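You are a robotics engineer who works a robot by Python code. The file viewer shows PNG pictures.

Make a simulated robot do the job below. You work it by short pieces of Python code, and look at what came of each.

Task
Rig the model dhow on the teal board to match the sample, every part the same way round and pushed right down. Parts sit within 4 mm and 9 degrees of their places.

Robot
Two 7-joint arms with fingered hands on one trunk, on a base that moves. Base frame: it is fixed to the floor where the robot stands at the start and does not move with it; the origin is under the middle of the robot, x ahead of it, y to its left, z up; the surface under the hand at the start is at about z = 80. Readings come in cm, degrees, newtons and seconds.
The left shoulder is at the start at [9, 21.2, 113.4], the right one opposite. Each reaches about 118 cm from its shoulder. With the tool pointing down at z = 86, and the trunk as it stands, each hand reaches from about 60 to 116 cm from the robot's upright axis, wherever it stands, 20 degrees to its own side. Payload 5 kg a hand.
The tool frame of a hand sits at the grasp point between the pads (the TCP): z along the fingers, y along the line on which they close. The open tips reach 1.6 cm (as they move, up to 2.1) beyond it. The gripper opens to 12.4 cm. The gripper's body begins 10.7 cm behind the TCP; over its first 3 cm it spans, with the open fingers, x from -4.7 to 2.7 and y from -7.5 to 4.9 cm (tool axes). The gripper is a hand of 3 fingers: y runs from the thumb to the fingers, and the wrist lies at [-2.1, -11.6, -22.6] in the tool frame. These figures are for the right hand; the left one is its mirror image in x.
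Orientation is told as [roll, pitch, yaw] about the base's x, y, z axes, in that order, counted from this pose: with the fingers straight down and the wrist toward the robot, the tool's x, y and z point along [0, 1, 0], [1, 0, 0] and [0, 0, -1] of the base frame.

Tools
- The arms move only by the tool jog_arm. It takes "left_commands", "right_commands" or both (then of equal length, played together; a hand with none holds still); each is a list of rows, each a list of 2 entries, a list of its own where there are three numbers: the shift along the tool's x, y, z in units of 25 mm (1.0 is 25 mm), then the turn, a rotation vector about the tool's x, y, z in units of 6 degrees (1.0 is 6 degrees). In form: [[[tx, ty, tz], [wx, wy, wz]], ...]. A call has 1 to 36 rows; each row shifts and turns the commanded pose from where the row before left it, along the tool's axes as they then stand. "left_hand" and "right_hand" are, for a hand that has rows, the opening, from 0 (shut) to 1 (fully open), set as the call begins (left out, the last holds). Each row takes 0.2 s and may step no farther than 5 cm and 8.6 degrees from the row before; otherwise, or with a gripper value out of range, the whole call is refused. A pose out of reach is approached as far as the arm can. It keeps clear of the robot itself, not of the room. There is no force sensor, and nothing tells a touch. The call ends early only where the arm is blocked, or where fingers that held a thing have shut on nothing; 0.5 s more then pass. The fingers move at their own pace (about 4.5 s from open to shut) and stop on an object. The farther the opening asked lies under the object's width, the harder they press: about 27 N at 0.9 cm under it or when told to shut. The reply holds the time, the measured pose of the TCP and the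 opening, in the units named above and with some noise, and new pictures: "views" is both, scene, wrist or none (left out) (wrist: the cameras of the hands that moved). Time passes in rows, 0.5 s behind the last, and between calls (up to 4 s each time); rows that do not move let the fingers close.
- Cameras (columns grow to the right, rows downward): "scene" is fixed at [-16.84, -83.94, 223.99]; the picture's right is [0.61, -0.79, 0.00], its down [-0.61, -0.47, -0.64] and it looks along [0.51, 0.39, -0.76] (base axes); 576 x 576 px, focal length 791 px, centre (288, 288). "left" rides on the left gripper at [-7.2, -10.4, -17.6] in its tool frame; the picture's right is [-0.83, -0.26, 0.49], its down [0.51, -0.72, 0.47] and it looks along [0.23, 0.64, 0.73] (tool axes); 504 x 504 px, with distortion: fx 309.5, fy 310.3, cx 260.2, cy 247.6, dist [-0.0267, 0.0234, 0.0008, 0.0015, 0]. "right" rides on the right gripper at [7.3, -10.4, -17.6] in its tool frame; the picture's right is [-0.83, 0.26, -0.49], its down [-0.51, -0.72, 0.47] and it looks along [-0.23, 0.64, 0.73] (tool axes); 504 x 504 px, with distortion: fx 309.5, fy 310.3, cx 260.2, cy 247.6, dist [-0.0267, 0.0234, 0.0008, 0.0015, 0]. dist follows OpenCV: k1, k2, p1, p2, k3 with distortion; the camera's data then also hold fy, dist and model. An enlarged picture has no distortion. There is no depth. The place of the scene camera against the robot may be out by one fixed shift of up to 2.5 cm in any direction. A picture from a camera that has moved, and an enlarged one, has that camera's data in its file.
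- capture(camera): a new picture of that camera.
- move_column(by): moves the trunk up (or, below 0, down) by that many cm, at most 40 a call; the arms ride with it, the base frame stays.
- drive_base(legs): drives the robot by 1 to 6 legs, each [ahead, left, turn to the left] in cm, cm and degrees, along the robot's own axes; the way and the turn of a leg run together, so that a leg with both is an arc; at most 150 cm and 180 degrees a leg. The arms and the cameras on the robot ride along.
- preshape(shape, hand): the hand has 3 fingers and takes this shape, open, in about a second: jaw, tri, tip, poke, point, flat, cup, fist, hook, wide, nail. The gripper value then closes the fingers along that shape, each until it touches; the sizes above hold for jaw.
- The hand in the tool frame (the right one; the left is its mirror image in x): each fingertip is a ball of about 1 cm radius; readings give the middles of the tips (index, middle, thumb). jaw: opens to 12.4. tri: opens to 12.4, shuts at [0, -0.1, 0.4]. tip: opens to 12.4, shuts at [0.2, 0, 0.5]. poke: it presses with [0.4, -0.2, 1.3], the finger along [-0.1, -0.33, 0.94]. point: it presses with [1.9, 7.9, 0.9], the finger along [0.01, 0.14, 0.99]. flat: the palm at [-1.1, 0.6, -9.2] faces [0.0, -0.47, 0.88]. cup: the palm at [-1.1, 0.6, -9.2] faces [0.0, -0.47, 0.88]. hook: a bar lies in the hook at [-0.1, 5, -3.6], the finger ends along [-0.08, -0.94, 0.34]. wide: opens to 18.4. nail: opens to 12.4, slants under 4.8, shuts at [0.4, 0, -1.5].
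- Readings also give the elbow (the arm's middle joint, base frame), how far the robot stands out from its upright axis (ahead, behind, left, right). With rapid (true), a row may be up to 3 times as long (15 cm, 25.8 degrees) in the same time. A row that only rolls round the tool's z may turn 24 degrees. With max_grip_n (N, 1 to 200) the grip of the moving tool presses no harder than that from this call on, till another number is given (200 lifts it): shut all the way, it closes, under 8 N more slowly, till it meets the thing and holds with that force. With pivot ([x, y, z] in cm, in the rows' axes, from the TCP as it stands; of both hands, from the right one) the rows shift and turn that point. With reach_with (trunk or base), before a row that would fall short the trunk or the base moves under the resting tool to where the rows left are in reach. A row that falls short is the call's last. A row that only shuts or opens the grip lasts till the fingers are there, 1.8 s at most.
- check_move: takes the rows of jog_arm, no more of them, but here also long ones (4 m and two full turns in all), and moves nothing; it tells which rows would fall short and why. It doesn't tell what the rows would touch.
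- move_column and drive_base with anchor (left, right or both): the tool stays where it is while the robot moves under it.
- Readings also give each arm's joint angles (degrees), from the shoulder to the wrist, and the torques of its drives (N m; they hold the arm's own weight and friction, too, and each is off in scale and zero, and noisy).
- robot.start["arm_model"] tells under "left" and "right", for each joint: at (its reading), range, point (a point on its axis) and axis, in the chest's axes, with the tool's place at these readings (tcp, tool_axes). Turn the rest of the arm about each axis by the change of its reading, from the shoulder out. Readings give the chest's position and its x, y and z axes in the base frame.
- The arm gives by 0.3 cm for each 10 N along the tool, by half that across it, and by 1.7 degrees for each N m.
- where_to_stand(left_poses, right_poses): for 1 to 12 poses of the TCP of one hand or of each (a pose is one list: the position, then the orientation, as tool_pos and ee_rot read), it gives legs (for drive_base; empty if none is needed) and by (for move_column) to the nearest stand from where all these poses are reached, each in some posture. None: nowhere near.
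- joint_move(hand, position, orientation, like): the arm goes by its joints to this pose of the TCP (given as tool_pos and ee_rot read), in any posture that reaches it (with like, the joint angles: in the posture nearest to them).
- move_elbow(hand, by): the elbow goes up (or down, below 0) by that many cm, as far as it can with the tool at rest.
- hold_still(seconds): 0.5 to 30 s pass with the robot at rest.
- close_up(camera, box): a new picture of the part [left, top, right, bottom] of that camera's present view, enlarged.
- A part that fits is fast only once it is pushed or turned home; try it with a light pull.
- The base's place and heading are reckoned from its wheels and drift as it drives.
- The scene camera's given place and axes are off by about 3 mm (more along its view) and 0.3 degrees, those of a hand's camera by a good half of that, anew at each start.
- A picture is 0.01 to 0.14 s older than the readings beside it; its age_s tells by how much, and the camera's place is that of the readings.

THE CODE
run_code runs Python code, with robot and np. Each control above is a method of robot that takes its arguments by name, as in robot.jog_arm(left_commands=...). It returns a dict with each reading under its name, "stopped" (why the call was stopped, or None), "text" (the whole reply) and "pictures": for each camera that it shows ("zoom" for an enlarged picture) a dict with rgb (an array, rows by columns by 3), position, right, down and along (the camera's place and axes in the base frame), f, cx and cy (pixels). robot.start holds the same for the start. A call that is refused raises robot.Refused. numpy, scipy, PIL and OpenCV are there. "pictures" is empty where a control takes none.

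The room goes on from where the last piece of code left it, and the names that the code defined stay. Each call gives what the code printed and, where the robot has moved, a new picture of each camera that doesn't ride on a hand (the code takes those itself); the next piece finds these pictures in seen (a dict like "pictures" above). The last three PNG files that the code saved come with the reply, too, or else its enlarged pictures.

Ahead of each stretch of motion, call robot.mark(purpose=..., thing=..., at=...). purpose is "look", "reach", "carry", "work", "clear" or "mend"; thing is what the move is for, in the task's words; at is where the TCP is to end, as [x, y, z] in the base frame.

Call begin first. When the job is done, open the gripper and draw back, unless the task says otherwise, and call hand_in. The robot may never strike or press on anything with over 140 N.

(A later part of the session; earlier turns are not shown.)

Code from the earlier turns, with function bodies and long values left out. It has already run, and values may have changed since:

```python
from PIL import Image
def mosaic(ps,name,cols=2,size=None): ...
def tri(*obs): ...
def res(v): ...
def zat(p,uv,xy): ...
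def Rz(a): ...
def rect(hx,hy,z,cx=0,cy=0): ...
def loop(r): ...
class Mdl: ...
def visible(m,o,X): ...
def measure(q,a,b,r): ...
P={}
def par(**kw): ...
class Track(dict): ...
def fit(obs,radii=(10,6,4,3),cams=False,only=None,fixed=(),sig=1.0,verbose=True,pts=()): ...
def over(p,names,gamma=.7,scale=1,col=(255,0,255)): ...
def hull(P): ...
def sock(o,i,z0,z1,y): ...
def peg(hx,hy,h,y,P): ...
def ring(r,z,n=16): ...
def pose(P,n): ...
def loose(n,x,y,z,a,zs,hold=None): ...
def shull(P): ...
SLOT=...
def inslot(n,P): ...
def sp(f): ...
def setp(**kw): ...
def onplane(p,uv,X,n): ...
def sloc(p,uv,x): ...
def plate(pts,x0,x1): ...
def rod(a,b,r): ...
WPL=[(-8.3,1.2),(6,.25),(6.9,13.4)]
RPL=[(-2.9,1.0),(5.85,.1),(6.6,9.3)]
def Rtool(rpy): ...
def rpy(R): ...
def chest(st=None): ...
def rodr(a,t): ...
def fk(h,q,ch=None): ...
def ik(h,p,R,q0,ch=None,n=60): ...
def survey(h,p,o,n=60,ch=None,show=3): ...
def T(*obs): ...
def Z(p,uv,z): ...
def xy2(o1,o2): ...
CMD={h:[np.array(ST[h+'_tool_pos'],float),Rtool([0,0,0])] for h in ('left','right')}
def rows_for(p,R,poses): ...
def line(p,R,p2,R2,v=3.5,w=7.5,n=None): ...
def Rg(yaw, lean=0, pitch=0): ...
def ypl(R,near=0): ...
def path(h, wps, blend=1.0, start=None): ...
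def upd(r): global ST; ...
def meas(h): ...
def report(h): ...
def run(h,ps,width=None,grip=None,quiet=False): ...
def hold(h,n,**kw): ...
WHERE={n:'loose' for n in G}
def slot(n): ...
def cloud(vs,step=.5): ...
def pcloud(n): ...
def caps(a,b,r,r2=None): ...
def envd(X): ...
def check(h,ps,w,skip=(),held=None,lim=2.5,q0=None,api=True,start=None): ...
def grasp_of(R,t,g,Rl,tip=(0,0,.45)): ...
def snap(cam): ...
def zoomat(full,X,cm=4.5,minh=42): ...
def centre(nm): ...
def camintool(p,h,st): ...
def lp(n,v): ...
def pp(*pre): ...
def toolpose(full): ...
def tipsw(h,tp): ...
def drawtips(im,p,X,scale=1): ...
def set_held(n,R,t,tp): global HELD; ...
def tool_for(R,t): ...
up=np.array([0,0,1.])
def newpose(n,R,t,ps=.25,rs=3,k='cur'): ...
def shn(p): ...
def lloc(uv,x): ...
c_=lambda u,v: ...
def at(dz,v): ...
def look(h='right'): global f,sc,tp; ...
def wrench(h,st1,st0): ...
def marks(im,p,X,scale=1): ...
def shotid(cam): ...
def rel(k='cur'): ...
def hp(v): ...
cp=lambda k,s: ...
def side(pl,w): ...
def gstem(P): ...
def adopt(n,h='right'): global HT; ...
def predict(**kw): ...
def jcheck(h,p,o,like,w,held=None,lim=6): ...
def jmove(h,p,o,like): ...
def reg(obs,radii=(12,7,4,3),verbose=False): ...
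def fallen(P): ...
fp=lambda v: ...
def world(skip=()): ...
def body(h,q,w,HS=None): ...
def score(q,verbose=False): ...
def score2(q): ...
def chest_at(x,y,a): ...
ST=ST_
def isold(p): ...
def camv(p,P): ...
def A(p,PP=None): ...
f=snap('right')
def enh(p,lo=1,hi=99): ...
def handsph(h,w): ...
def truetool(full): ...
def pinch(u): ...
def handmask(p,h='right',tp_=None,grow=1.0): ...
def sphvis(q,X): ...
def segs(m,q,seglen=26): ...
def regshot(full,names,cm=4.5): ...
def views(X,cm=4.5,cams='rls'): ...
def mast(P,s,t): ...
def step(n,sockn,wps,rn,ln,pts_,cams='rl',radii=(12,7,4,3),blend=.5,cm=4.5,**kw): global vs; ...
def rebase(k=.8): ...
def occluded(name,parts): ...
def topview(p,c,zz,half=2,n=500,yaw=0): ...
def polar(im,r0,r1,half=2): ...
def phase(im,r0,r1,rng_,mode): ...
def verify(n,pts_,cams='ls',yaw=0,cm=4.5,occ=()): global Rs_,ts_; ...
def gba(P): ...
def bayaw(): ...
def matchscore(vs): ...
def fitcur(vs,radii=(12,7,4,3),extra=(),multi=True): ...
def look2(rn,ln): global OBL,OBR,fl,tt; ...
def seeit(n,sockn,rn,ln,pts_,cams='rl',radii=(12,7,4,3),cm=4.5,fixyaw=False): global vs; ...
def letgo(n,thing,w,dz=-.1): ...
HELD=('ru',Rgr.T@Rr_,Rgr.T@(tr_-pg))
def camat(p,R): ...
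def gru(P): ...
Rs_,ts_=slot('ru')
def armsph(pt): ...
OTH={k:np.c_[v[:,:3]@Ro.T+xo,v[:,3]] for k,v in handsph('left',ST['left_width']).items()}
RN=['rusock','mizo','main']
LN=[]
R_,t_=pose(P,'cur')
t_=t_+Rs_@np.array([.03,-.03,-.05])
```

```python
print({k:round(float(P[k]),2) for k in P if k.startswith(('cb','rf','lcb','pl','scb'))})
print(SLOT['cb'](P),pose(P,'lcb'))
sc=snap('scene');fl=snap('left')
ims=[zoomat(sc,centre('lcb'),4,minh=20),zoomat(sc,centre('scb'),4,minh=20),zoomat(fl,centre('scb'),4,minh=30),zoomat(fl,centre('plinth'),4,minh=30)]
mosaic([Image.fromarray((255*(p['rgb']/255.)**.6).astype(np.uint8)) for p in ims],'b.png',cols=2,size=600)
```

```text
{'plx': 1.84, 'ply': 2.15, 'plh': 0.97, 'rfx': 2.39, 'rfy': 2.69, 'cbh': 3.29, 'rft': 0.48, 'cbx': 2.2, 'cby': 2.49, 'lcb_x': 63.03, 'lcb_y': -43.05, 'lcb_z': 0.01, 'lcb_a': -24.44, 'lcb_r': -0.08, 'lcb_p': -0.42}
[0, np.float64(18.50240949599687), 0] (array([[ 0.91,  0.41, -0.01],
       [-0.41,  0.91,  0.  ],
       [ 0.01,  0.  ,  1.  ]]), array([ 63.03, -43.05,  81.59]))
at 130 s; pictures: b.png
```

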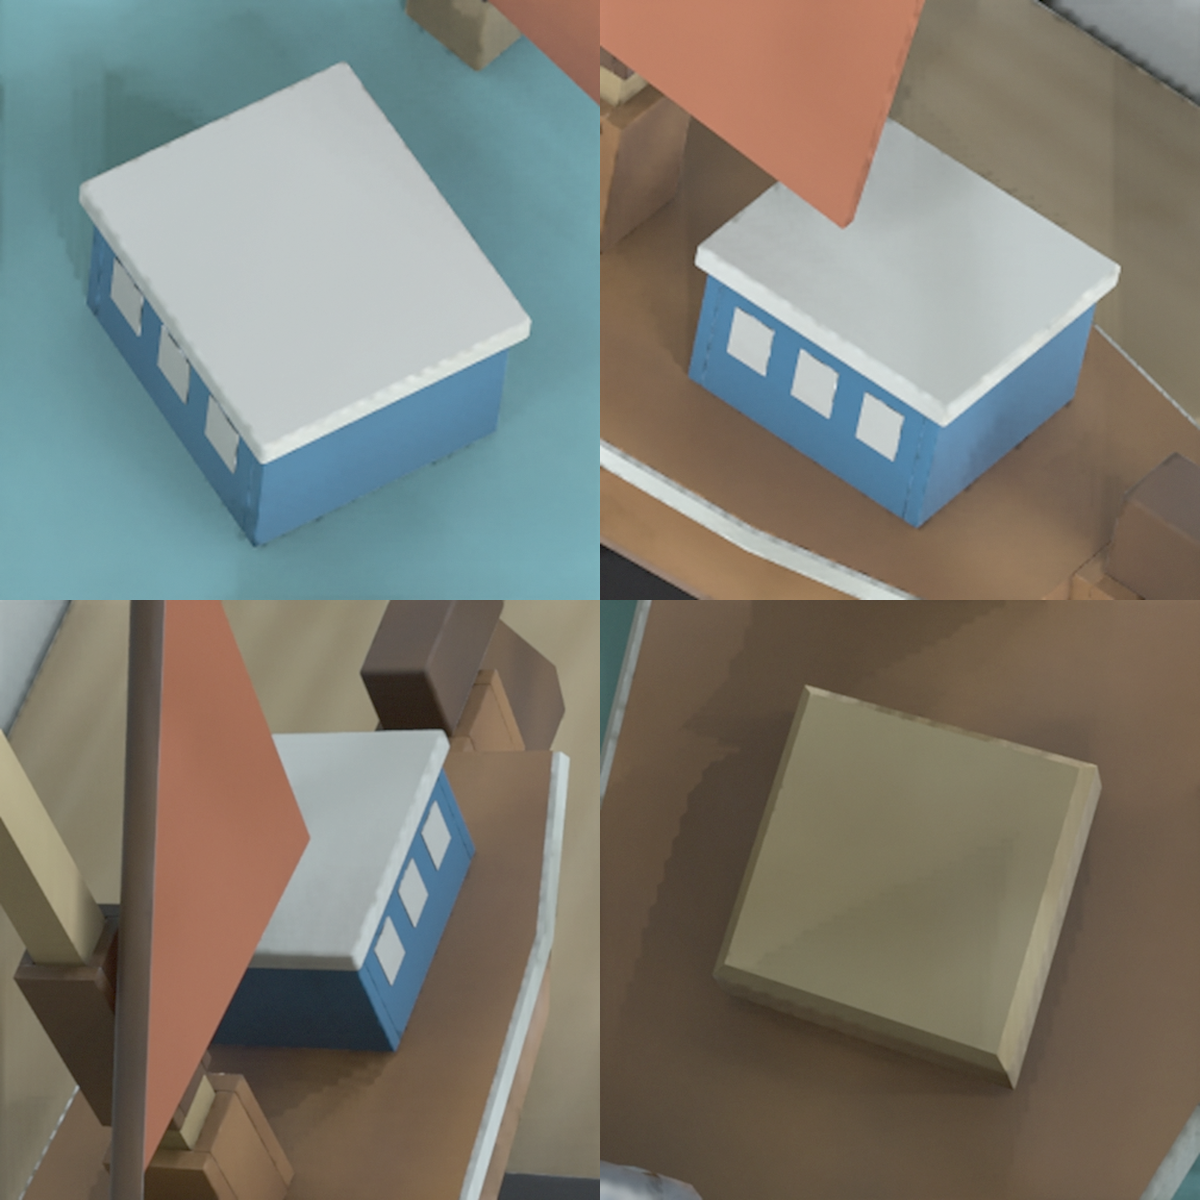

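```python
Rc,tc=pose(P,'lcb')
WHERE['ru']='set'
for lean in (8,14,20):
    pg,Rg_=grasp_of(Rc,tc,(0,.2,1.7),Rg(180,lean),tip=(0,0,.4))
    o=ypl(Rg_,150);print(lean,pg,o)
    p0=CMD['right'][0].copy();o0=ypl(CMD['right'][1],-10)
    ps=path('right',[(p0+up*2.6,None,1.3),([87,-2.5,94.5],(12,13,-3),2.5),([80,-9,95],(45,12,0),3.5),([68,-28,97],(110,12,0),3.8),(pg+up*11+[-.5,1,0],o,3.5),(pg+up*5,o,2.5),(pg,o,1.5)])
    ws=np.minimum(1.1+.55*np.arange(2,len(ps)+2),6.8)
    q=check('right',ps,ws)
    Rs2,ts2=slot('cb');pp,Rp=grasp_of(Rs2@Rz(180),ts2,(0,.2,1.7),Rg(180,lean),tip=(0,0,.4));print(pp,ypl(Rp,0))
    check('right',[(pp+up*3,Rp),(pp,Rp),(pp,Rp)],[4.4,4.4,6],q0=ST['right_joint angles'],api=False,lim=4)
```

```text
8 [ 63.08 -42.92  83.69] [155.56   8.1    0.42]
31 rows; q end [ 104.   51.  -70.   96.  115. -101. -110.] margin 9 elbow [ 38.17 -75.79 103.31] 
 near: {('index', 'ru'): (0.31, 0), ('index', 'rusock'): (0.76, 0), ('index', 'hull'): (2.39, 0), ('middle', 'ru'): (0.22, 0), ('middle', 'rusock'): (1.04, 0), ('middle', 'hull'): (1.03, 0), ('thumb', 'ru'): (0.45, 0), ('thumb', 'rusock'): (0.67, 0), ('thumb', 'hull'): (1.78, 0), ('wrist', 'other arm'): (1.69, 3), ('thumb', 'R'): (-1.58, 30), ('index', 'cb'): (1.04, 28), ('middle', 'cb'): (1.03, 29), ('thumb', 'cb'): (1.05, 29), ('index', 'board'): (0.46, 30), ('middle', 'board'): (0.81, 30), ('thumb', 'holders'): (2.2, 30), ('thumb', 'board'): (0.75, 30), ('palm', 'R'): (0.97, 30)}
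  every row is in reach
[89.79 -9.11 91.87] [-9.38  8.    0.  ]
3 rows; q end [119.   7. -81.  70.  45. -90.  66.] margin 24 elbow [ 54.72 -43.31 110.06] 
 near: {('index', 'plinth'): (0.45, 1), ('index', 'hull'): (0.49, 1), ('middle', 'm'): (3.79, 1), ('middle', 'miz'): (3.2, 1), ('middle', 'plinth'): (0.61, 1), ('middle', 'hull'): (0.82, 2), ('thumb', 'plinth'): (0.54, 1), ('thumb', 'hull'): (0.7, 1), ('palm', 'm'): (2.73, 2)}
14 [ 63.06 -42.95  83.68] [155.56  14.1    0.42]
31 rows; q end [ 102.   53.  -68.   97.  116.  -98. -115.] margin 12 elbow [ 36.51 -77.07 102.87] 
 near: {('index', 'ru'): (0.31, 0), ('index', 'rusock'): (0.76, 0), ('index', 'hull'): (2.39, 0), ('middle', 'ru'): (0.22, 0), ('middle', 'rusock'): (1.04, 0), ('middle', 'hull'): (1.03, 0), ('thumb', 'ru'): (0.45, 0), ('thumb', 'rusock'): (0.67, 0), ('thumb', 'hull'): (1.78, 0), ('wrist', 'other arm'): (1.69, 3), ('thumb', 'R'): (-1.47, 30), ('index', 'cb'): (1.02, 28), ('middle', 'cb'): (1.01, 29), ('thumb', 'cb'): (1.05, 29), ('index', 'board'): (0.38, 30), ('middle', 'board'): (0.97, 30), ('thumb', 'holders'): (2.2, 30), ('thumb', 'board'): (0.75, 30), ('palm', 'R'): (0.78, 30)}
  every row is in reach
[89.8  -9.07 91.87] [-9.38 14.    0.  ]
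3 rows; q end [120.   4. -83.  66.  45. -93.  64.] margin 21 elbow [ 54.84 -40.89 110.97] 
 near: {('index', 'plinth'): (0.43, 1), ('index', 'hull'): (0.4, 1), ('middle', 'm'): (3.81, 1), ('middle', 'miz'): (3.22, 1), ('middle', 'plinth'): (0.7, 1), ('middle', 'hull'): (0.99, 1), ('thumb', 'plinth'): (0.54, 1), ('thumb', 'hull'): (0.7, 1)}
20 [ 63.04 -42.99  83.67] [155.56  20.1    0.42]
31 rows; q end [  99.   55.  -66.   98.  118.  -95. -119.] margin 15 elbow [ 34.83 -78.25 102.4 ] 
 near: {('index', 'ru'): (0.31, 0), ('index', 'rusock'): (0.77, 0), ('index', 'hull'): (2.39, 0), ('middle', 'ru'): (0.22, 0), ('middle', 'rusock'): (1.04, 0), ('middle', 'hull'): (1.04, 0), ('thumb', 'ru'): (0.45, 0), ('thumb', 'rusock'): (0.68, 0), ('thumb', 'hull'): (1.78, 0), ('wrist', 'other arm'): (1.69, 3), ('thumb', 'R'): (-1.23, 29), ('index', 'cb'): (1.01, 28), ('middle', 'cb'): (1.01, 29), ('thumb', 'cb'): (1.05, 29), ('index', 'board'): (0.29, 30), ('middle', 'board'): (1.14, 30), ('thumb', 'holders'): (2.2, 30), ('thumb', 'board'): (0.75, 30), ('palm', 'R'): (0.8, 30)}
  every row is in reach
[89.8  -9.03 91.85] [-9.38 20.    0.  ]
3 rows; q end [121.   1. -85.  63.  44. -95.  60.] margin 18 elbow [ 54.82 -38.38 111.71] 
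 near: {('index', 'plinth'): (0.41, 1), ('index', 'hull'): (0.32, 1), ('middle', 'm'): (3.84, 1), ('middle', 'miz'): (3.25, 1), ('middle', 'plinth'): (0.78, 1), ('thumb', 'plinth'): (0.54, 1), ('thumb', 'hull'): (0.7, 1), ('middle', 'hull'): (1.15, 2)}
at 130 s; pictures: scene
```

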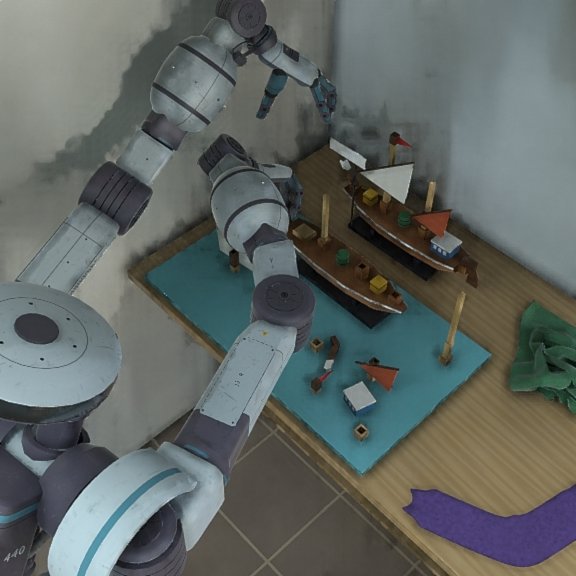

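```python
print(RPL,WPL)
def clr(p,R,w,skip=()):
    W=world(skip);out={}
    for k,v in handsph('right',w).items():
        s=np.c_[v[:,:3]@R.T+p,v[:,3]]
        for n,t in W.items(): out[(k,n)]=(t.query(s[:,:3],distance_upper_bound=15)[0]-s[:,3]).min()
        a,b=envd(s[:,:3]);out[(k,'wall')]=(a-s[:,3]).min();out[(k,'board')]=(b-s[:,3]).min()
        oth=np.vstack(list(OTH.values()));out[(k,'left')]=(np.linalg.norm(s[:,None,:3]-oth[None,:,:3],axis=2)-s[:,3:4]-oth[:,3]).min()
    return out
def worst(o,ex=()):
    o={k:v for k,v in o.items() if k[1] not in ex};k=min(o,key=o.get);return k,round(float(o[k]),2)
res=[]
for ry in (0,90,180,-90):
  for lean in (-30,-15,0,15,30):
    for pit in (-8,0,8):
      for g in (-.7,0,.7):
        gl=Rz(ry)@np.array([0,g+.2,1.8])
        pg,R1=grasp_of(Rc,tc,gl,Rg(ry,lean,pit),tip=(0,0,.4));a=worst(clr(pg,R1,5.6+(.6 if ry%180 else 0)),('cb','board'))
        bs=[]
        for turn in (0,180):
            pp,Rp=grasp_of(Rs2@Rz(turn),ts2,gl,Rg(ry,lean,pit),tip=(0,0,.4));bs.append(worst(clr(pp,Rp,5.4+(.6 if ry%180 else 0)),('cb','hull','plinth')))
        res.append((ry,lean,pit,g,a,bs))
for ry in (0,90,180,-90):
    for t_ in (0,1):
        for r in sorted([r for r in res if r[0]==ry],key=lambda r:-min(r[4][1],r[5][t_][1]))[:3]: print(r[:5],'turn',t_*180,r[5][t_])
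```

```text
[(-2.9, 1.0), (5.85, 0.1), (6.6, 9.3)] [(-8.3, 1.2), (6, 0.25), (6.9, 13.4)]
(0, 0, -8, -0.7, (('index', 'R'), -0.18)) turn 0 (('palm', 'm'), 0.7)
(0, 0, -8, 0, (('index', 'R'), -0.37)) turn 0 (('palm', 'm'), 1.4)
(0, 15, -8, -0.7, (('index', 'R'), -0.51)) turn 0 (('middle', 'miz'), 3.21)
(0, -30, -8, -0.7, (('index', 'R'), 0.33)) turn 180 (('cam', 'sample'), 1.15)
(0, -30, -8, 0, (('index', 'R'), 0.15)) turn 180 (('cam', 'sample'), 1.22)
(0, -30, -8, 0.7, (('index', 'R'), -0.02)) turn 180 (('wrist', 'sample'), 0.69)
(90, 30, 0, 0.7, (('thumb', 'holders'), 0.64)) turn 0 (('thumb', 'miz'), 0.12)
(90, 30, 8, 0.7, (('index', 'fl'), 0.49)) turn 0 (('middle', 'ru'), 0.12)
(90, 30, 8, 0, (('index', 'fl'), 0.75)) turn 0 (('index', 'ru'), 0.08)
(90, 30, -8, 0.7, (('thumb', 'holders'), 0.18)) turn 180 (('thumb', 'ru'), 0.22)
(90, 30, -8, 0, (('thumb', 'holders'), 0.66)) turn 180 (('middle', 'm'), -0.01)
(90, 15, -8, 0.7, (('thumb', 'holders'), 0.58)) turn 180 (('middle', 'm'), -0.12)
(180, 15, 8, -0.7, (('thumb', 'R'), -0.16)) turn 0 (('wrist', 'left'), -0.3)
(180, 15, 8, 0, (('thumb', 'R'), -0.01)) turn 0 (('palm', 'm'), -0.59)
(180, -30, 8, 0.7, (('thumb', 'R'), -0.88)) turn 0 (('cam', 'left'), -0.42)
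(180, 30, 8, 0.7, (('thumb', 'R'), 0.99)) turn 180 (('wrist', 'left'), 2.12)
(180, 30, 8, 0, (('thumb', 'R'), 0.78)) turn 180 (('wrist', 'left'), 2.39)
(180, 30, 0, 0.7, (('thumb', 'R'), 0.48)) turn 180 (('index', 'rusock'), 3.5)
(-90, -15, -8, 0.7, (('middle', 'holders'), 1.16)) turn 0 (('middle', 'miz'), -0.06)
(-90, -30, -8, -0.7, (('middle', 'holders'), -0.07)) turn 0 (('thumb', 'ru'), 0.05)
(-90, -30, -8, 0, (('middle', 'holders'), 0.29)) turn 0 (('index', 'm'), -0.09)
(-90, 15, 8, 0.7, (('palm', 'R'), -0.02)) turn 180 (('middle', 'ru'), -0.03)
(-90, 15, 8, 0, (('palm', 'R'), 0.62)) turn 180 (('index', 'ru'), -0.07)
(-90, -15, 8, 0, (('middle', 'holders'), -0.06)) turn 180 (('index', 'ru'), -0.1)
at 130 s; pictures: none, as the robot has not moved
```

```python
for lean,pit,g,z in [(25,4,.7,1.85),(28,4,.7,1.9),(28,6,.6,1.95),(24,7,.6,1.95),(20,8,.6,1.9)]:
    gl=Rz(180)@np.array([0,g,z]);pg,R1=grasp_of(Rc,tc,gl,Rg(180,lean,pit),tip=(0,0,.4));a=clr(pg,R1,5.6)
    pp,Rp=grasp_of(Rs2@Rz(180),ts2,gl,Rg(180,lean,pit),tip=(0,0,.4));b=clr(pp,Rp,5.4)
    tips=[Rc.T@(R1@np.array(t)+pg-tc) for t in ([.86,3.2,.5],[-1.55,3.2,.45],[0,-3.2,.3])]
    print(lean,pit,worst(a,('cb','board')),worst(a,('cb',)),worst(b,('cb','hull','plinth')),worst(b,('cb','plinth')),worst(clr(pp+up*3,Rp,4.4),('cb','hull','plinth')),np.round(tips,2).tolist())
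```

```text
25 4 (('thumb', 'R'), 0.24) (('index', 'board'), 0.12) (('index', 'rusock'), 3.56) (('index', 'hull'), 0.15) (('wrist', 'left'), 3.24) [[-3.16, -1.44, 1.17], [-3.23, 0.73, 2.24], [3.19, -0.74, 2.16]]
28 4 (('thumb', 'R'), 0.57) (('index', 'board'), 0.13) (('index', 'rusock'), 3.58) (('index', 'hull'), 0.16) (('wrist', 'left'), 3.02) [[-3.16, -1.41, 1.19], [-3.24, 0.69, 2.36], [3.19, -0.75, 2.21]]
28 6 (('thumb', 'R'), 0.66) (('index', 'board'), 0.05) (('wrist', 'left'), 3.11) (('index', 'hull'), 0.09) (('wrist', 'left'), 2.63) [[-3.13, -1.31, 1.13], [-3.25, 0.79, 2.3], [3.17, -0.65, 2.37]]
24 7 (('thumb', 'R'), 0.38) (('index', 'board'), 0.04) (('wrist', 'left'), 3.27) (('index', 'hull'), 0.07) (('wrist', 'left'), 2.96) [[-3.12, -1.34, 1.12], [-3.25, 0.84, 2.14], [3.17, -0.64, 2.43]]
20 8 (('thumb', 'R'), 0.26) (('index', 'board'), -0.03) (('index', 'rusock'), 3.55) (('index', 'hull'), 0.01) (('wrist', 'left'), 3.52) [[-3.11, -1.37, 1.07], [-3.24, 0.87, 1.93], [3.16, -0.63, 2.44]]
at 130 s; pictures: none, as the robot has not moved
```

```python
glc=Rz(180)@np.array([0,.7,2.05]);Rlc=Rg(180,28,3)
pg,R1=grasp_of(Rc,tc,glc,Rlc,tip=(0,0,.4));o=ypl(R1,150);back=-R1[:,2];print(pg,o,back)
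p0=CMD['right'][0]+up*.35
ps=path('right',[(p0+up*2.6,None,1.3),([87,-2.5,94.5],(12,13,-3),2.5),([80,-9,95],(45,14,0),3.5),([67,-28,97.5],(110,20,0),3.8),([60.5,-42,96],(148,27,3),3.5),(pg+back*8,o,3),(pg+back*4.2,o,2)],start=(p0,CMD['right'][1]))
ws=np.minimum(4+.55*np.arange(1,len(ps)+1),5.8)
ps2=ps+line(*ps[-1],pg,R1,v=1)
q=check('right',ps2,np.r_[ws,[5.8]*(len(ps2)-len(ps))],lim=3.5)
```

```text
[ 62.63 -43.85  83.99] [155.55  28.1    3.42] [-0.24 -0.41  0.88]
34 rows; q end [  99.   60.  -67.  102.  120.  -88. -127.] margin 15 elbow [ 31.63 -80.73 103.55] 
 near: {('index', 'ru'): (1.17, 4), ('index', 'rusock'): (1.77, 0), ('index', 'hull'): (2.52, 0), ('middle', 'ru'): (1.4, 0), ('middle', 'rusock'): (2.03, 0), ('middle', 'plinth'): (3.07, 7), ('middle', 'hull'): (1.39, 0), ('thumb', 'ru'): (1.62, 0), ('thumb', 'rusock'): (1.74, 0), ('thumb', 'hull'): (1.93, 0), ('wrist', 'other arm'): (1.54, 3), ('arm', 'other arm'): (3.3, 3), ('thumb', 'R'): (0.44, 33), ('index', 'cb'): (0.57, 31), ('index', 'holders'): (2.31, 30), ('middle', 'cb'): (0.58, 33), ('thumb', 'cb'): (0.48, 32), ('index', 'board'): (0.34, 33), ('middle', 'board'): (1.49, 33), ('thumb', 'board'): (1.29, 33), ('palm', 'R'): (2.16, 33), ('thumb', 'holders'): (3.23, 33)}
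  every row is in reach
at 130 s; pictures: scene
```

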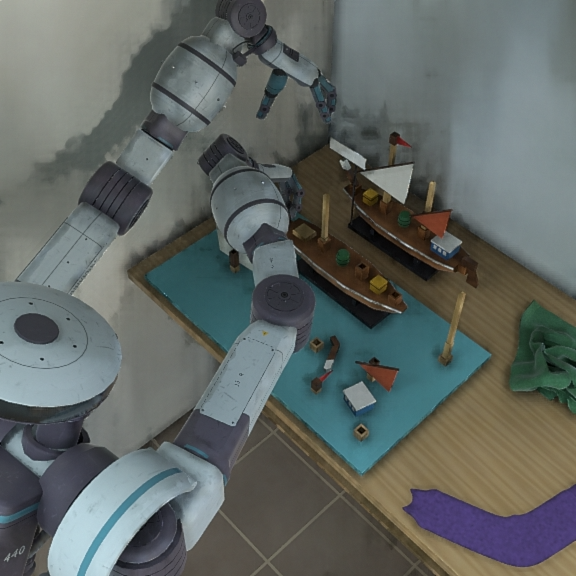

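```python
letgo('ru','rudder',5.8)
robot.mark(purpose='reach',thing='cabin',at=pg.tolist())
p0=CMD['right'][0]
ps=path('right',[(p0+up*2.6,None,1.3),([87,-2.5,94.5],(12,13,-3),2.5),([80,-9,95],(45,14,0),3.5),([67,-28,97.5],(110,20,0),3.8),([60.5,-42,96],(148,27,3),3.5),(pg+back*8,o,3),(pg+back*4.2,o,2)])
run('right',ps)
look2(['lR','lcb','lfl'],['plinth','scb','mizo','main'])
ims=verify('ru',[(0,1.5,0)],cams='ls',occ=('rusock',))
mosaic([f]+ims+[over(p,[n]) for n,p in OBR],'b.png',cols=3,size=560)
```

```text
width 5.56 132.1
t=138.4 stop=None pos [ 61.71 -45.3   87.61] err [ 0.1   0.26 -0.08] rot err [ 0.02 -0.21 -0.25] w 5.59 
   q [100.4, 62.2, -64.7, 103.1, 122.5, -90.4, -125.0] elbow [30.05, -81.54, 104.85] chest [5.25, -19.68, 114.43] 
   tips [[0.87, 3.84, 0.46], [-1.61, 3.86, 0.57], [-0.09, -4.02, 0.37]] tq [21.78, 7.98, 10.93, 3.36, 0.52, 0.42, -0.02]
tool - cmd [-0.1   0.31 -0.06] [ 0.02  0.01 -0.34]
shot [-0.09 -0.05 -0.14  0.06  0.06  0.01]
true - cmd [-0.06  0.13 -0.06] [-0.03 -0.05 -0.38]
shot [-0.11  0.01 -0.03  0.04  0.03 -0.09]
ru scores [54, 30, 51, 51, 26, 53, 54, 54, 53] in slot frame [-0.04  0.02  0.05] rot [-1.27 -0.03  1.16]
at 138 s; pictures: scene, b.png
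```

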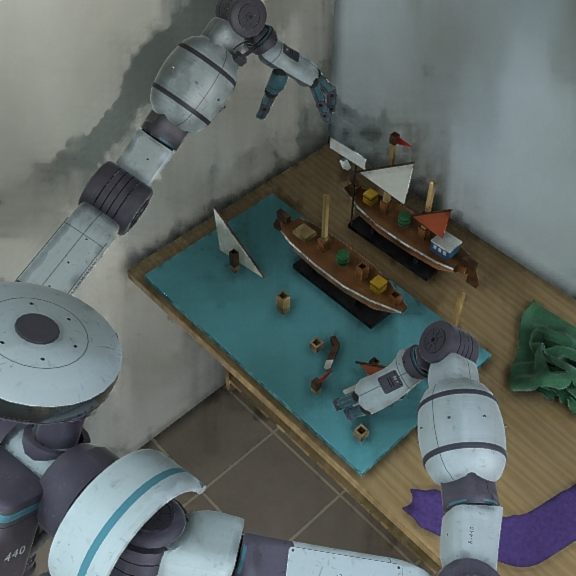

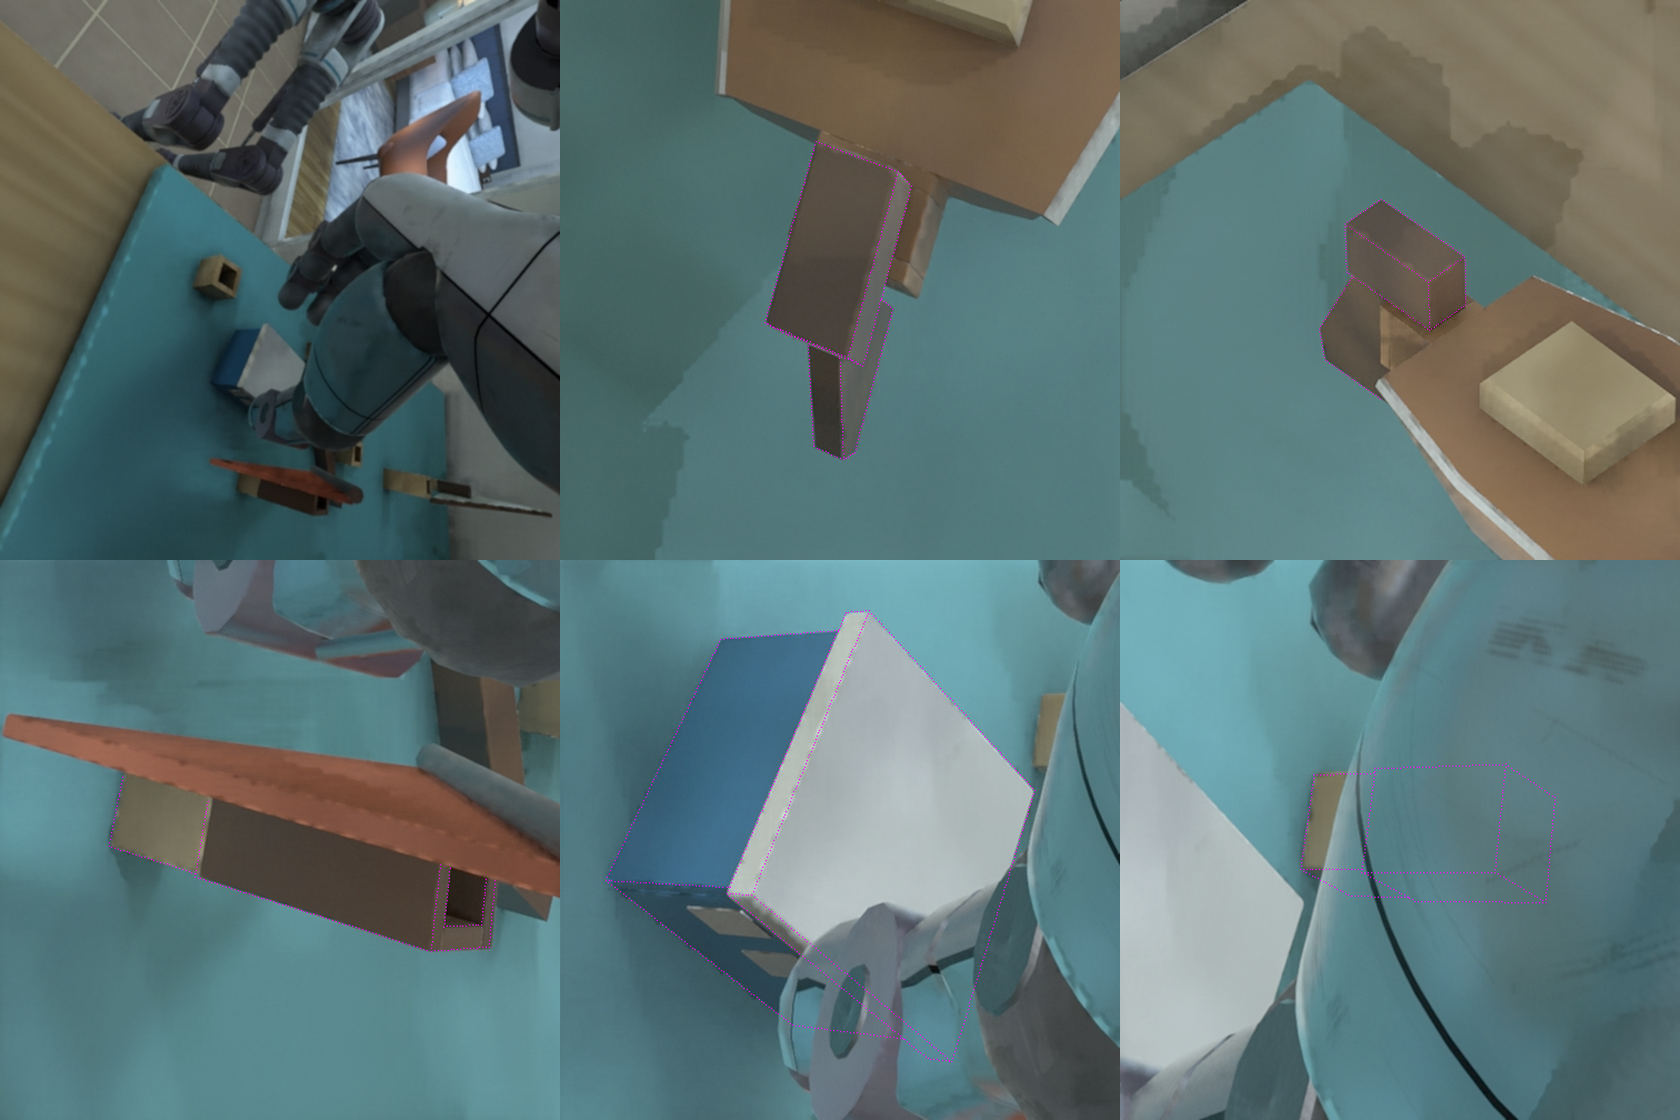

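```python
rebase(.5)
run('right',path('right',[(pg+back*1.5,o,1.4),(pg,o,.8)],blend=.6))
hold('right',1,width=0,grip=10)
look2(['lR'],[])
newpose('cb',Rc@Rz(180),tc,ps=.3,rs=3);Rs_,ts_=Rc@Rz(180),tc
vs=views(tc+up*1.6,4.5,cams='rs');fitcur(vs)
mosaic([over(p,['cur','lR'],gamma=.6) for p in vs]+[over(OBR[0][1],['lR'],gamma=.6)],'a.png',cols=3,size=560)
```

```text
t=139.7 stop=None pos [ 62.62 -43.77  84.05] err [-0.01  0.08  0.06] rot err [0.01 0.02 0.15] w 5.59 
   q [98.0, 59.7, -65.3, 101.4, 120.0, -88.8, -126.4] elbow [31.77, -80.71, 102.73] chest [5.26, -19.67, 114.43] 
   tips [[0.87, 3.84, 0.46], [-1.61, 3.86, 0.57], [-0.09, -4.02, 0.37]] tq [22.19, 7.58, 10.46, 3.95, 0.51, 0.46, 0.07]
t=141.1 stop=None pos [ 62.62 -43.76  84.07] err [-0.01  0.09  0.08] rot err [0.01 0.02 0.15] w 4.12 
   q [98.0, 59.7, -65.3, 101.4, 119.9, -88.8, -126.4] elbow [31.77, -80.71, 102.73] chest [5.26, -19.67, 114.43] 
   tips [[0.9, 2.88, 0.51], [-1.61, 3.04, 0.44], [-0.06, -3.14, 0.31]] tq [21.96, 7.68, 10.8, 4.1, 0.62, 0.33, -0.03]
tool - cmd [-0.03  0.03  0.05] [0.02 0.05 0.12]
shot [-0.02 -0.02 -0.    0.    0.04  0.02]
true - cmd [-0.05 -0.    0.03] [-0.01  0.02  0.13]
scores [29, 8, 15, 15, 10, 29, 29, 28, 30] in slot frame [-0.12  0.09  0.07] rot [ 1.15  1.9  -1.07]
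at 141 s; pictures: scene, a.png
```

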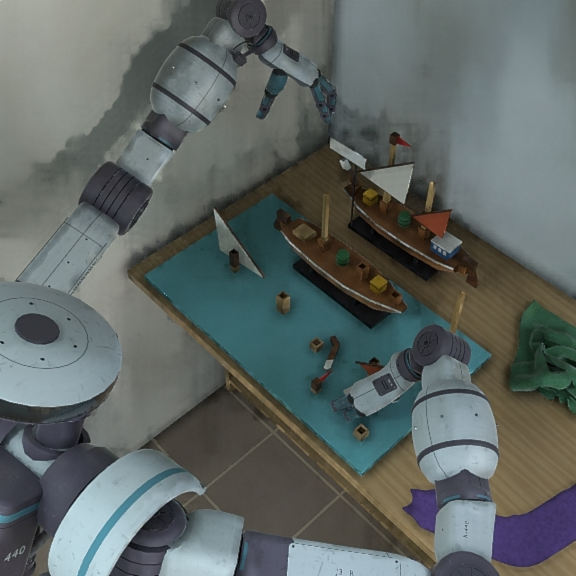

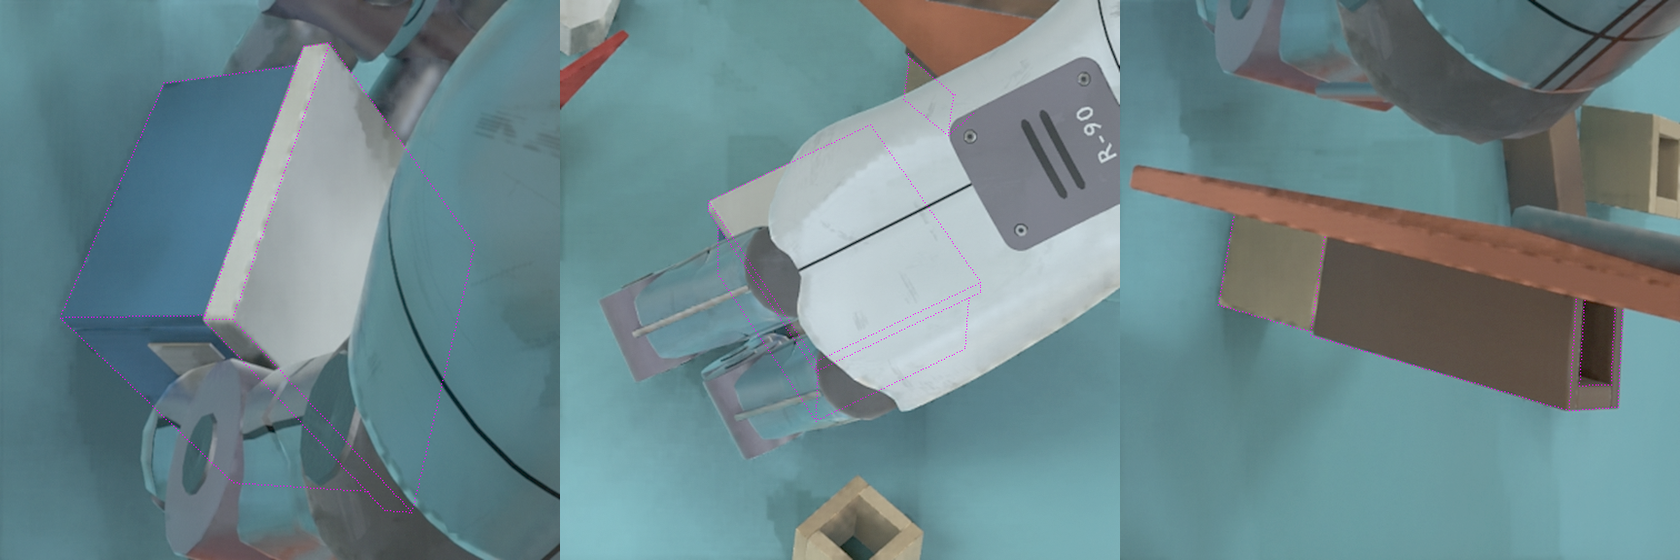

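```python
adopt('cb');Rs_,ts_=slot('cb');ph,Rh,_=at(2.0,1);yh=ypl(Rh,-10);print(ph,yh)
p0=CMD['right'][0].copy()
ps=path('right',[(p0+back*3,None,1.3),([60.8,-44,93],(148,27,3),3),([65,-31,96],(100,22,2),3.5),([73,-16,96],(40,22,2),3.5),([82,-8.5,95],(5,25,2),3),(ph+[-2.5,.4,.3],Rh,2.2),(ph,Rh,1.3)])
q=check('right',ps,4.2,skip=('cb',),held=HELD,lim=3.5)
for dz in (0,-.5):
    p_,R_,_=at(dz,1);check('right',[(p_,R_)],4.2,skip=('cb',),q0=q,api=False,lim=4)
```

```text
[90.   -8.14 94.1 ] [-8.35 29.17  1.11]
29 rows; q end [ 123.   -5.  -85.   54.   42. -100.   51.] margin 12 elbow [ 54.25 -33.28 112.78] 
 near: {('index', 'holders'): (2.17, 1), ('index', 'board'): (0.96, 0), ('middle', 'board'): (2.11, 0), ('thumb', 'R'): (0.61, 0), ('thumb', 'board'): (1.81, 0), ('palm', 'R'): (2.76, 0), ('held', 'R'): (2.8, 0), ('held', 'holders'): (1.89, 1), ('held', 'board'): (0.52, 0), ('held', 'hull'): (2.0, 28), ('index', 'plinth'): (1.44, 26), ('index', 'hull'): (2.41, 28), ('wrist', 'other arm'): (1.32, 24), ('middle', 'plinth'): (2.61, 27), ('arm', 'other arm'): (3.07, 24), ('held', 'miz'): (2.71, 25), ('held', 'plinth'): (0.81, 28), ('held', 'm'): (3.11, 25), ('held', 'ru'): (2.9, 28), ('index', 'ru'): (3.36, 26), ('thumb', 'plinth'): (2.13, 28), ('thumb', 'hull'): (3.03, 28), ('held', 'rusock'): (3.23, 28)}
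  every row is in reach
1 rows; q end [122.  -5. -86.  54.  41. -99.  52.] margin 16 elbow [ 54.23 -33.32 111.7 ] 
 near: {('index', 'ru'): (3.48, 0), ('index', 'rusock'): (3.38, 0), ('index', 'plinth'): (0.37, 0), ('index', 'hull'): (0.41, 0), ('middle', 'plinth'): (1.05, 0), ('middle', 'hull'): (1.61, 0), ('thumb', 'plinth'): (0.59, 0), ('thumb', 'hull'): (1.04, 0)}
1 rows; q end [121.  -5. -86.  54.  41. -99.  52.] margin 16 elbow [ 54.21 -33.3  111.44] 
 near: {('index', 'ru'): (3.42, 0), ('index', 'rusock'): (3.24, 0), ('index', 'plinth'): (0.3, 0), ('index', 'hull'): (-0.09, 0), ('middle', 'plinth'): (0.73, 0), ('middle', 'hull'): (1.11, 0), ('thumb', 'ru'): (3.85, 0), ('thumb', 'plinth'): (0.34, 0), ('thumb', 'hull'): (0.54, 0), ('cam', 'W'): (3.75, 0)}
at 141 s; pictures: scene
```

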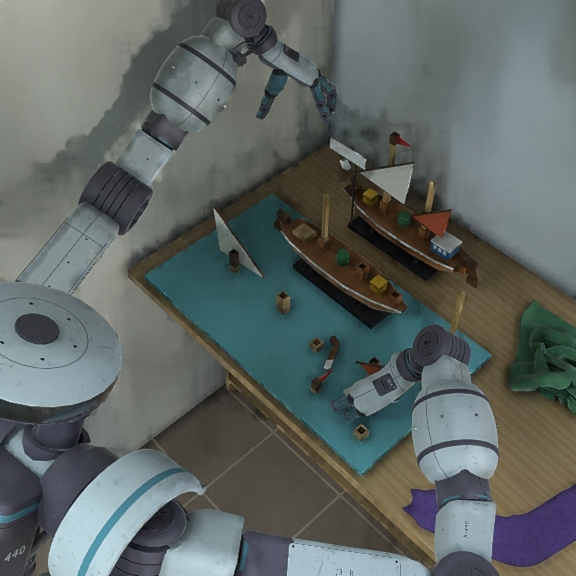

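```python
ps=path('right',[(p0+back*3,None,1.3),([60.8,-44,93],(148,27,3),3),([65,-31,96],(100,22,2),3.5),([73,-16,96],(45,22,2),3.5),([82,-8.8,95],(12,25,2),3),(ph+[-2.5,.3,.3],(-2,28,1),2.2),(ph,Rh,1.3)])
q=check('right',ps,4.2,skip=('cb',),held=HELD,lim=2,api=False)
robot.mark(purpose='carry',thing='cabin',at=at(0,1)[0].tolist())
run('right',ps+[ps[-1]])
RN=['mizo','main','plinth'];LN=['scb','mizo','main']
seeit('cb','plinth',['mizo','main'],LN,[(0,0,.5)],cams='rls',cm=5)
```

```text
28 rows; q end [ 123.   -5.  -85.   54.   41. -100.   51.] margin 15 elbow [ 54.24 -33.26 112.7 ] 
 near: {('index', 'board'): (0.96, 0), ('thumb', 'R'): (0.61, 0), ('thumb', 'board'): (1.82, 0), ('held', 'board'): (0.52, 0), ('held', 'holders'): (1.89, 1), ('held', 'plinth'): (0.81, 27), ('index', 'plinth'): (1.45, 25)}
t=147.2 stop=None pos [90.1  -8.15 94.17] err [ 0.1  -0.01  0.07] rot err [-0.21  0.12 -0.14] w 4.0 
   q [124.3, -5.2, -88.4, 53.2, 44.9, -98.4, 52.4] elbow [53.75, -32.99, 113.89] chest [5.23, -19.61, 114.46] 
   tips [[0.85, 2.86, 0.51], [-1.62, 2.96, 0.44], [-0.06, -3.14, 0.31]] tq [34.15, -0.44, 7.55, 1.05, -1.38, 0.31, 0.04]
tool - cmd [0.17 0.05 0.19] [-0.15  0.05 -0.13]
shot [-0.05  0.04 -0.    0.01  0.04  0.  ]
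true - cmd [0.12 0.06 0.13] [-0.12  0.08 -0.14]
shot [-0.07  0.03 -0.    0.02  0.05 -0.08]
expected in slot frame [0.05 0.06 2.1 ] rot [-0.15  0.06 -0.26]
scores [52, 32, 34, 28, 34, 39, 39, 37, 38] in slot frame [ 0.1  -0.09  2.01] rot [-1.27  0.17 -0.13]
joint in slot frame [ 0.07 -0.14  2.06] rot [-1.51  0.23 -0.11]
at 147 s; pictures: scene, a.png
```

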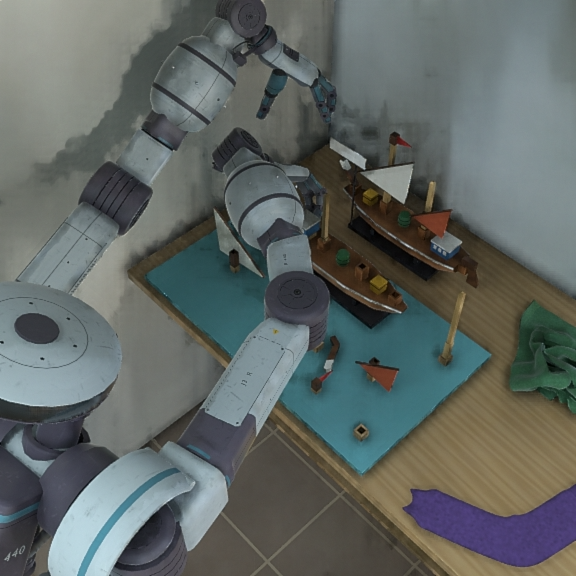

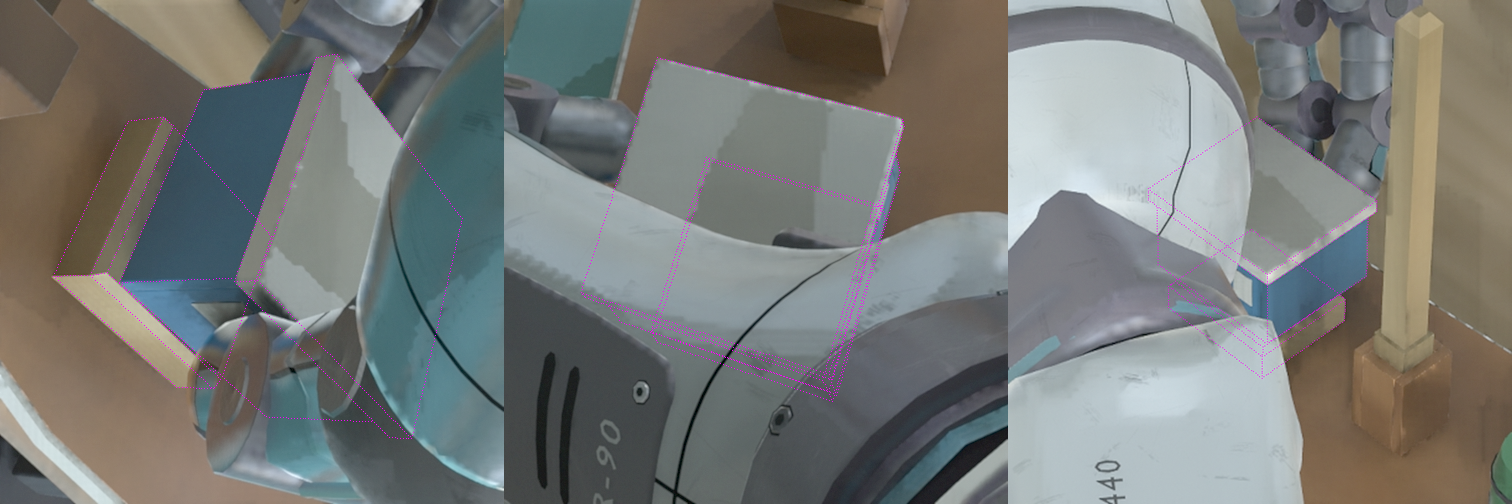

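```python
step('cb','plinth',[(1.6,.5),(1.3,.4)],['mizo','main'],LN,[(0,0,.5)],cams='rls',cm=5)
```

```text
t=148.1 stop=None pos [90.11 -8.1  93.4 ] err [ 0.17 -0.06  0.03] rot err [ 0.06 -0.06 -0.19] w 4.0 
   q [123.6, -4.2, -87.9, 54.8, 44.5, -97.7, 54.0] elbow [54.42, -33.82, 113.43] chest [5.22, -19.61, 114.46] 
   tips [[0.85, 2.86, 0.51], [-1.62, 2.96, 0.44], [-0.06, -3.14, 0.31]] tq [34.79, -0.86, 7.6, 0.66, -1.28, 0.38, 0.01]
tool - cmd [ 0.13 -0.04  0.05] [ 0.09 -0.11 -0.19]
shot [-0.02 -0.02  0.01 -0.01  0.02  0.  ]
true - cmd [ 0.15 -0.02  0.02] [ 0.1  -0.1  -0.18]
shot [-0.07  0.03 -0.    0.01  0.05 -0.08]
expected in slot frame [0.03 0.06 1.23] rot [ 0.2  -0.14 -0.07]
scores [51, 26, 27, 23, 25, 30, 51, 36, 36] in slot frame [0.05 0.06 1.24] rot [ 0.22 -0.37  0.19]
joint in slot frame [0.02 0.01 1.3 ] rot [ 0.17 -0.27  0.05]
at 148 s; pictures: scene, a.png
```

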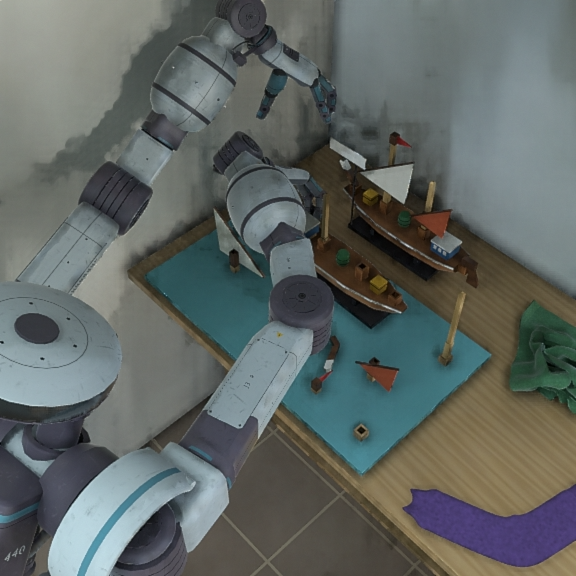

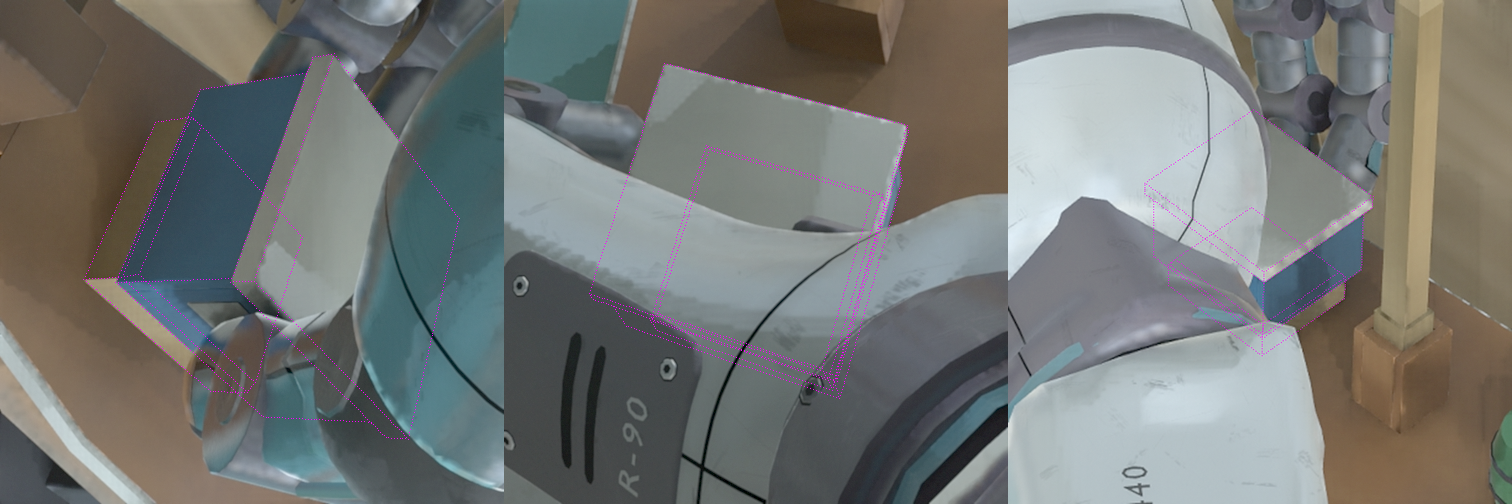

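```python
step('cb','plinth',[(.45,.35)],['mizo','main'],LN,[(0,0,.5)],cams='rls',cm=5)
```

```text
t=149.1 stop=None pos [90.1  -8.02 92.58] err [0.17 0.02 0.06] rot err [ 0.01 -0.13 -0.13] w 4.04 
   q [123.0, -4.5, -88.0, 54.4, 44.3, -97.6, 53.8] elbow [54.07, -33.62, 113.05] chest [5.23, -19.6, 114.46] 
   tips [[0.76, 2.78, 0.51], [-1.62, 2.96, 0.44], [0.07, -3.04, 0.32]] tq [34.37, -1.08, 7.63, 1.88, -1.24, 0.29, 0.11]
tool - cmd [ 0.2  -0.01  0.01] [-0.11  0.06 -0.12]
shot [ 0.    0.05 -0.03  0.04 -0.   -0.01]
true - cmd [ 0.12 -0.03  0.02] [-0.12  0.08 -0.16]
shot [-0.06  0.02 -0.    0.02  0.05 -0.08]
expected in slot frame [-0.03  0.03  0.4 ] rot [-0.24  0.16 -0.03]
scores [48, 28, 25, 31, 26, 32, 35, 40, 31] in slot frame [-0.04  0.05  0.42] rot [-0.12 -0.4  -1.07]
joint in slot frame [-0.05  0.04  0.44] rot [-0.06 -0.29 -1.08]
at 149 s; pictures: scene, a.png
```

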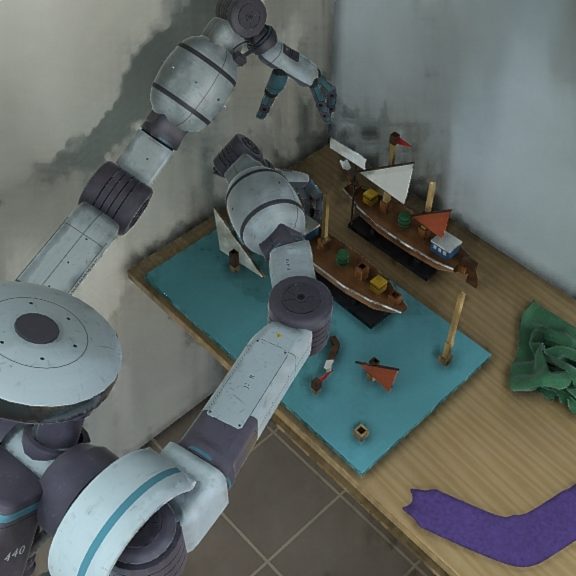

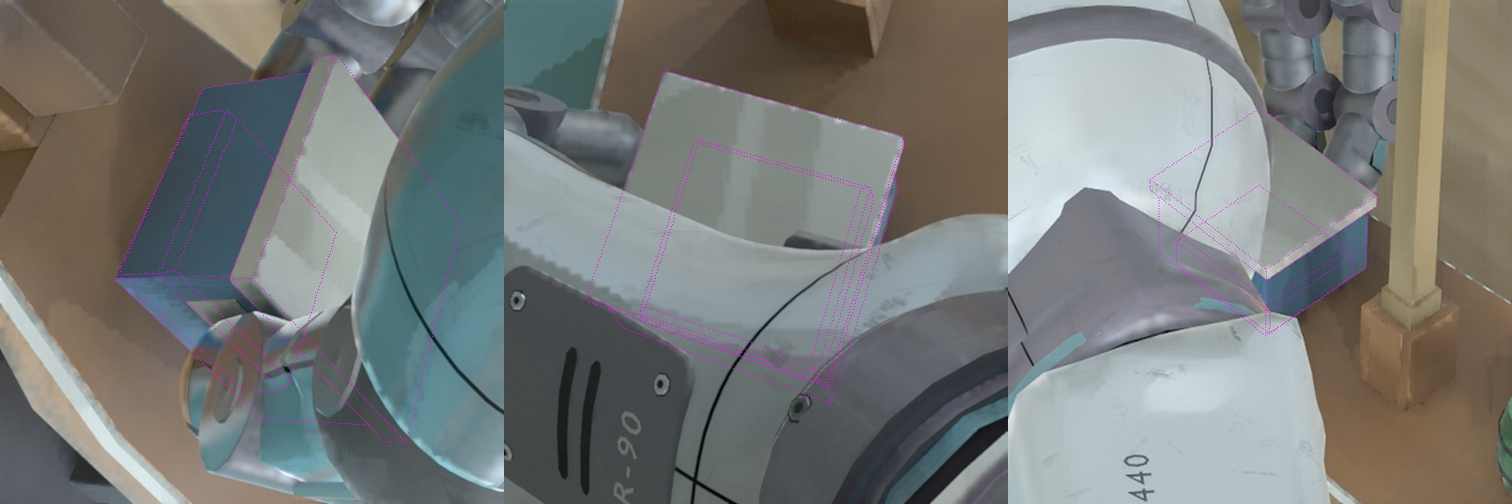

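```python
robot.mark(purpose='work',thing='cabin',at=at(0,1)[0].tolist())
newpose('cb',Rs_,ts_+up*.43)
step('cb','plinth',[(-.4,.35)],['mizo','main'],LN,[(0,0,.5)],cams='rls',cm=5)
```

```text
t=150.1 stop=None pos [90.04 -7.94 91.89] err [0.11 0.1  0.2 ] rot err [-0.09 -0.11 -0.33] w 4.08 
   q [122.6, -4.6, -88.1, 54.3, 43.9, -97.3, 54.0] elbow [54.13, -33.79, 112.62] chest [5.18, -19.63, 114.47] 
   tips [[0.8, 2.88, 0.49], [-1.62, 2.96, 0.44], [-0.07, -3.13, 0.27]] tq [30.66, -1.63, 6.52, 1.14, -0.68, 0.66, -0.04]
tool - cmd [0.17 0.11 0.27] [-0.11 -0.06 -0.23]
shot [ 0.05  0.03 -0.04  0.04 -0.03  0.01]
true - cmd [0.12 0.08 0.34] [-0.15 -0.05 -0.26]
shot [-0.06  0.02 -0.01  0.02  0.05 -0.08]
expected in slot frame [-0.02  0.14 -0.08] rot [-0.03 -0.13 -0.11]
scores [50, 24, 34, 23, 25, 33, 37, 37, 38] in slot frame [-0.01  0.1  -0.05] rot [ 0.18 -0.08 -0.9 ]
joint in slot frame [-0.05  0.04  0.01] rot [-0.11 -0.06 -0.91]
at 150 s; pictures: scene, a.png
```

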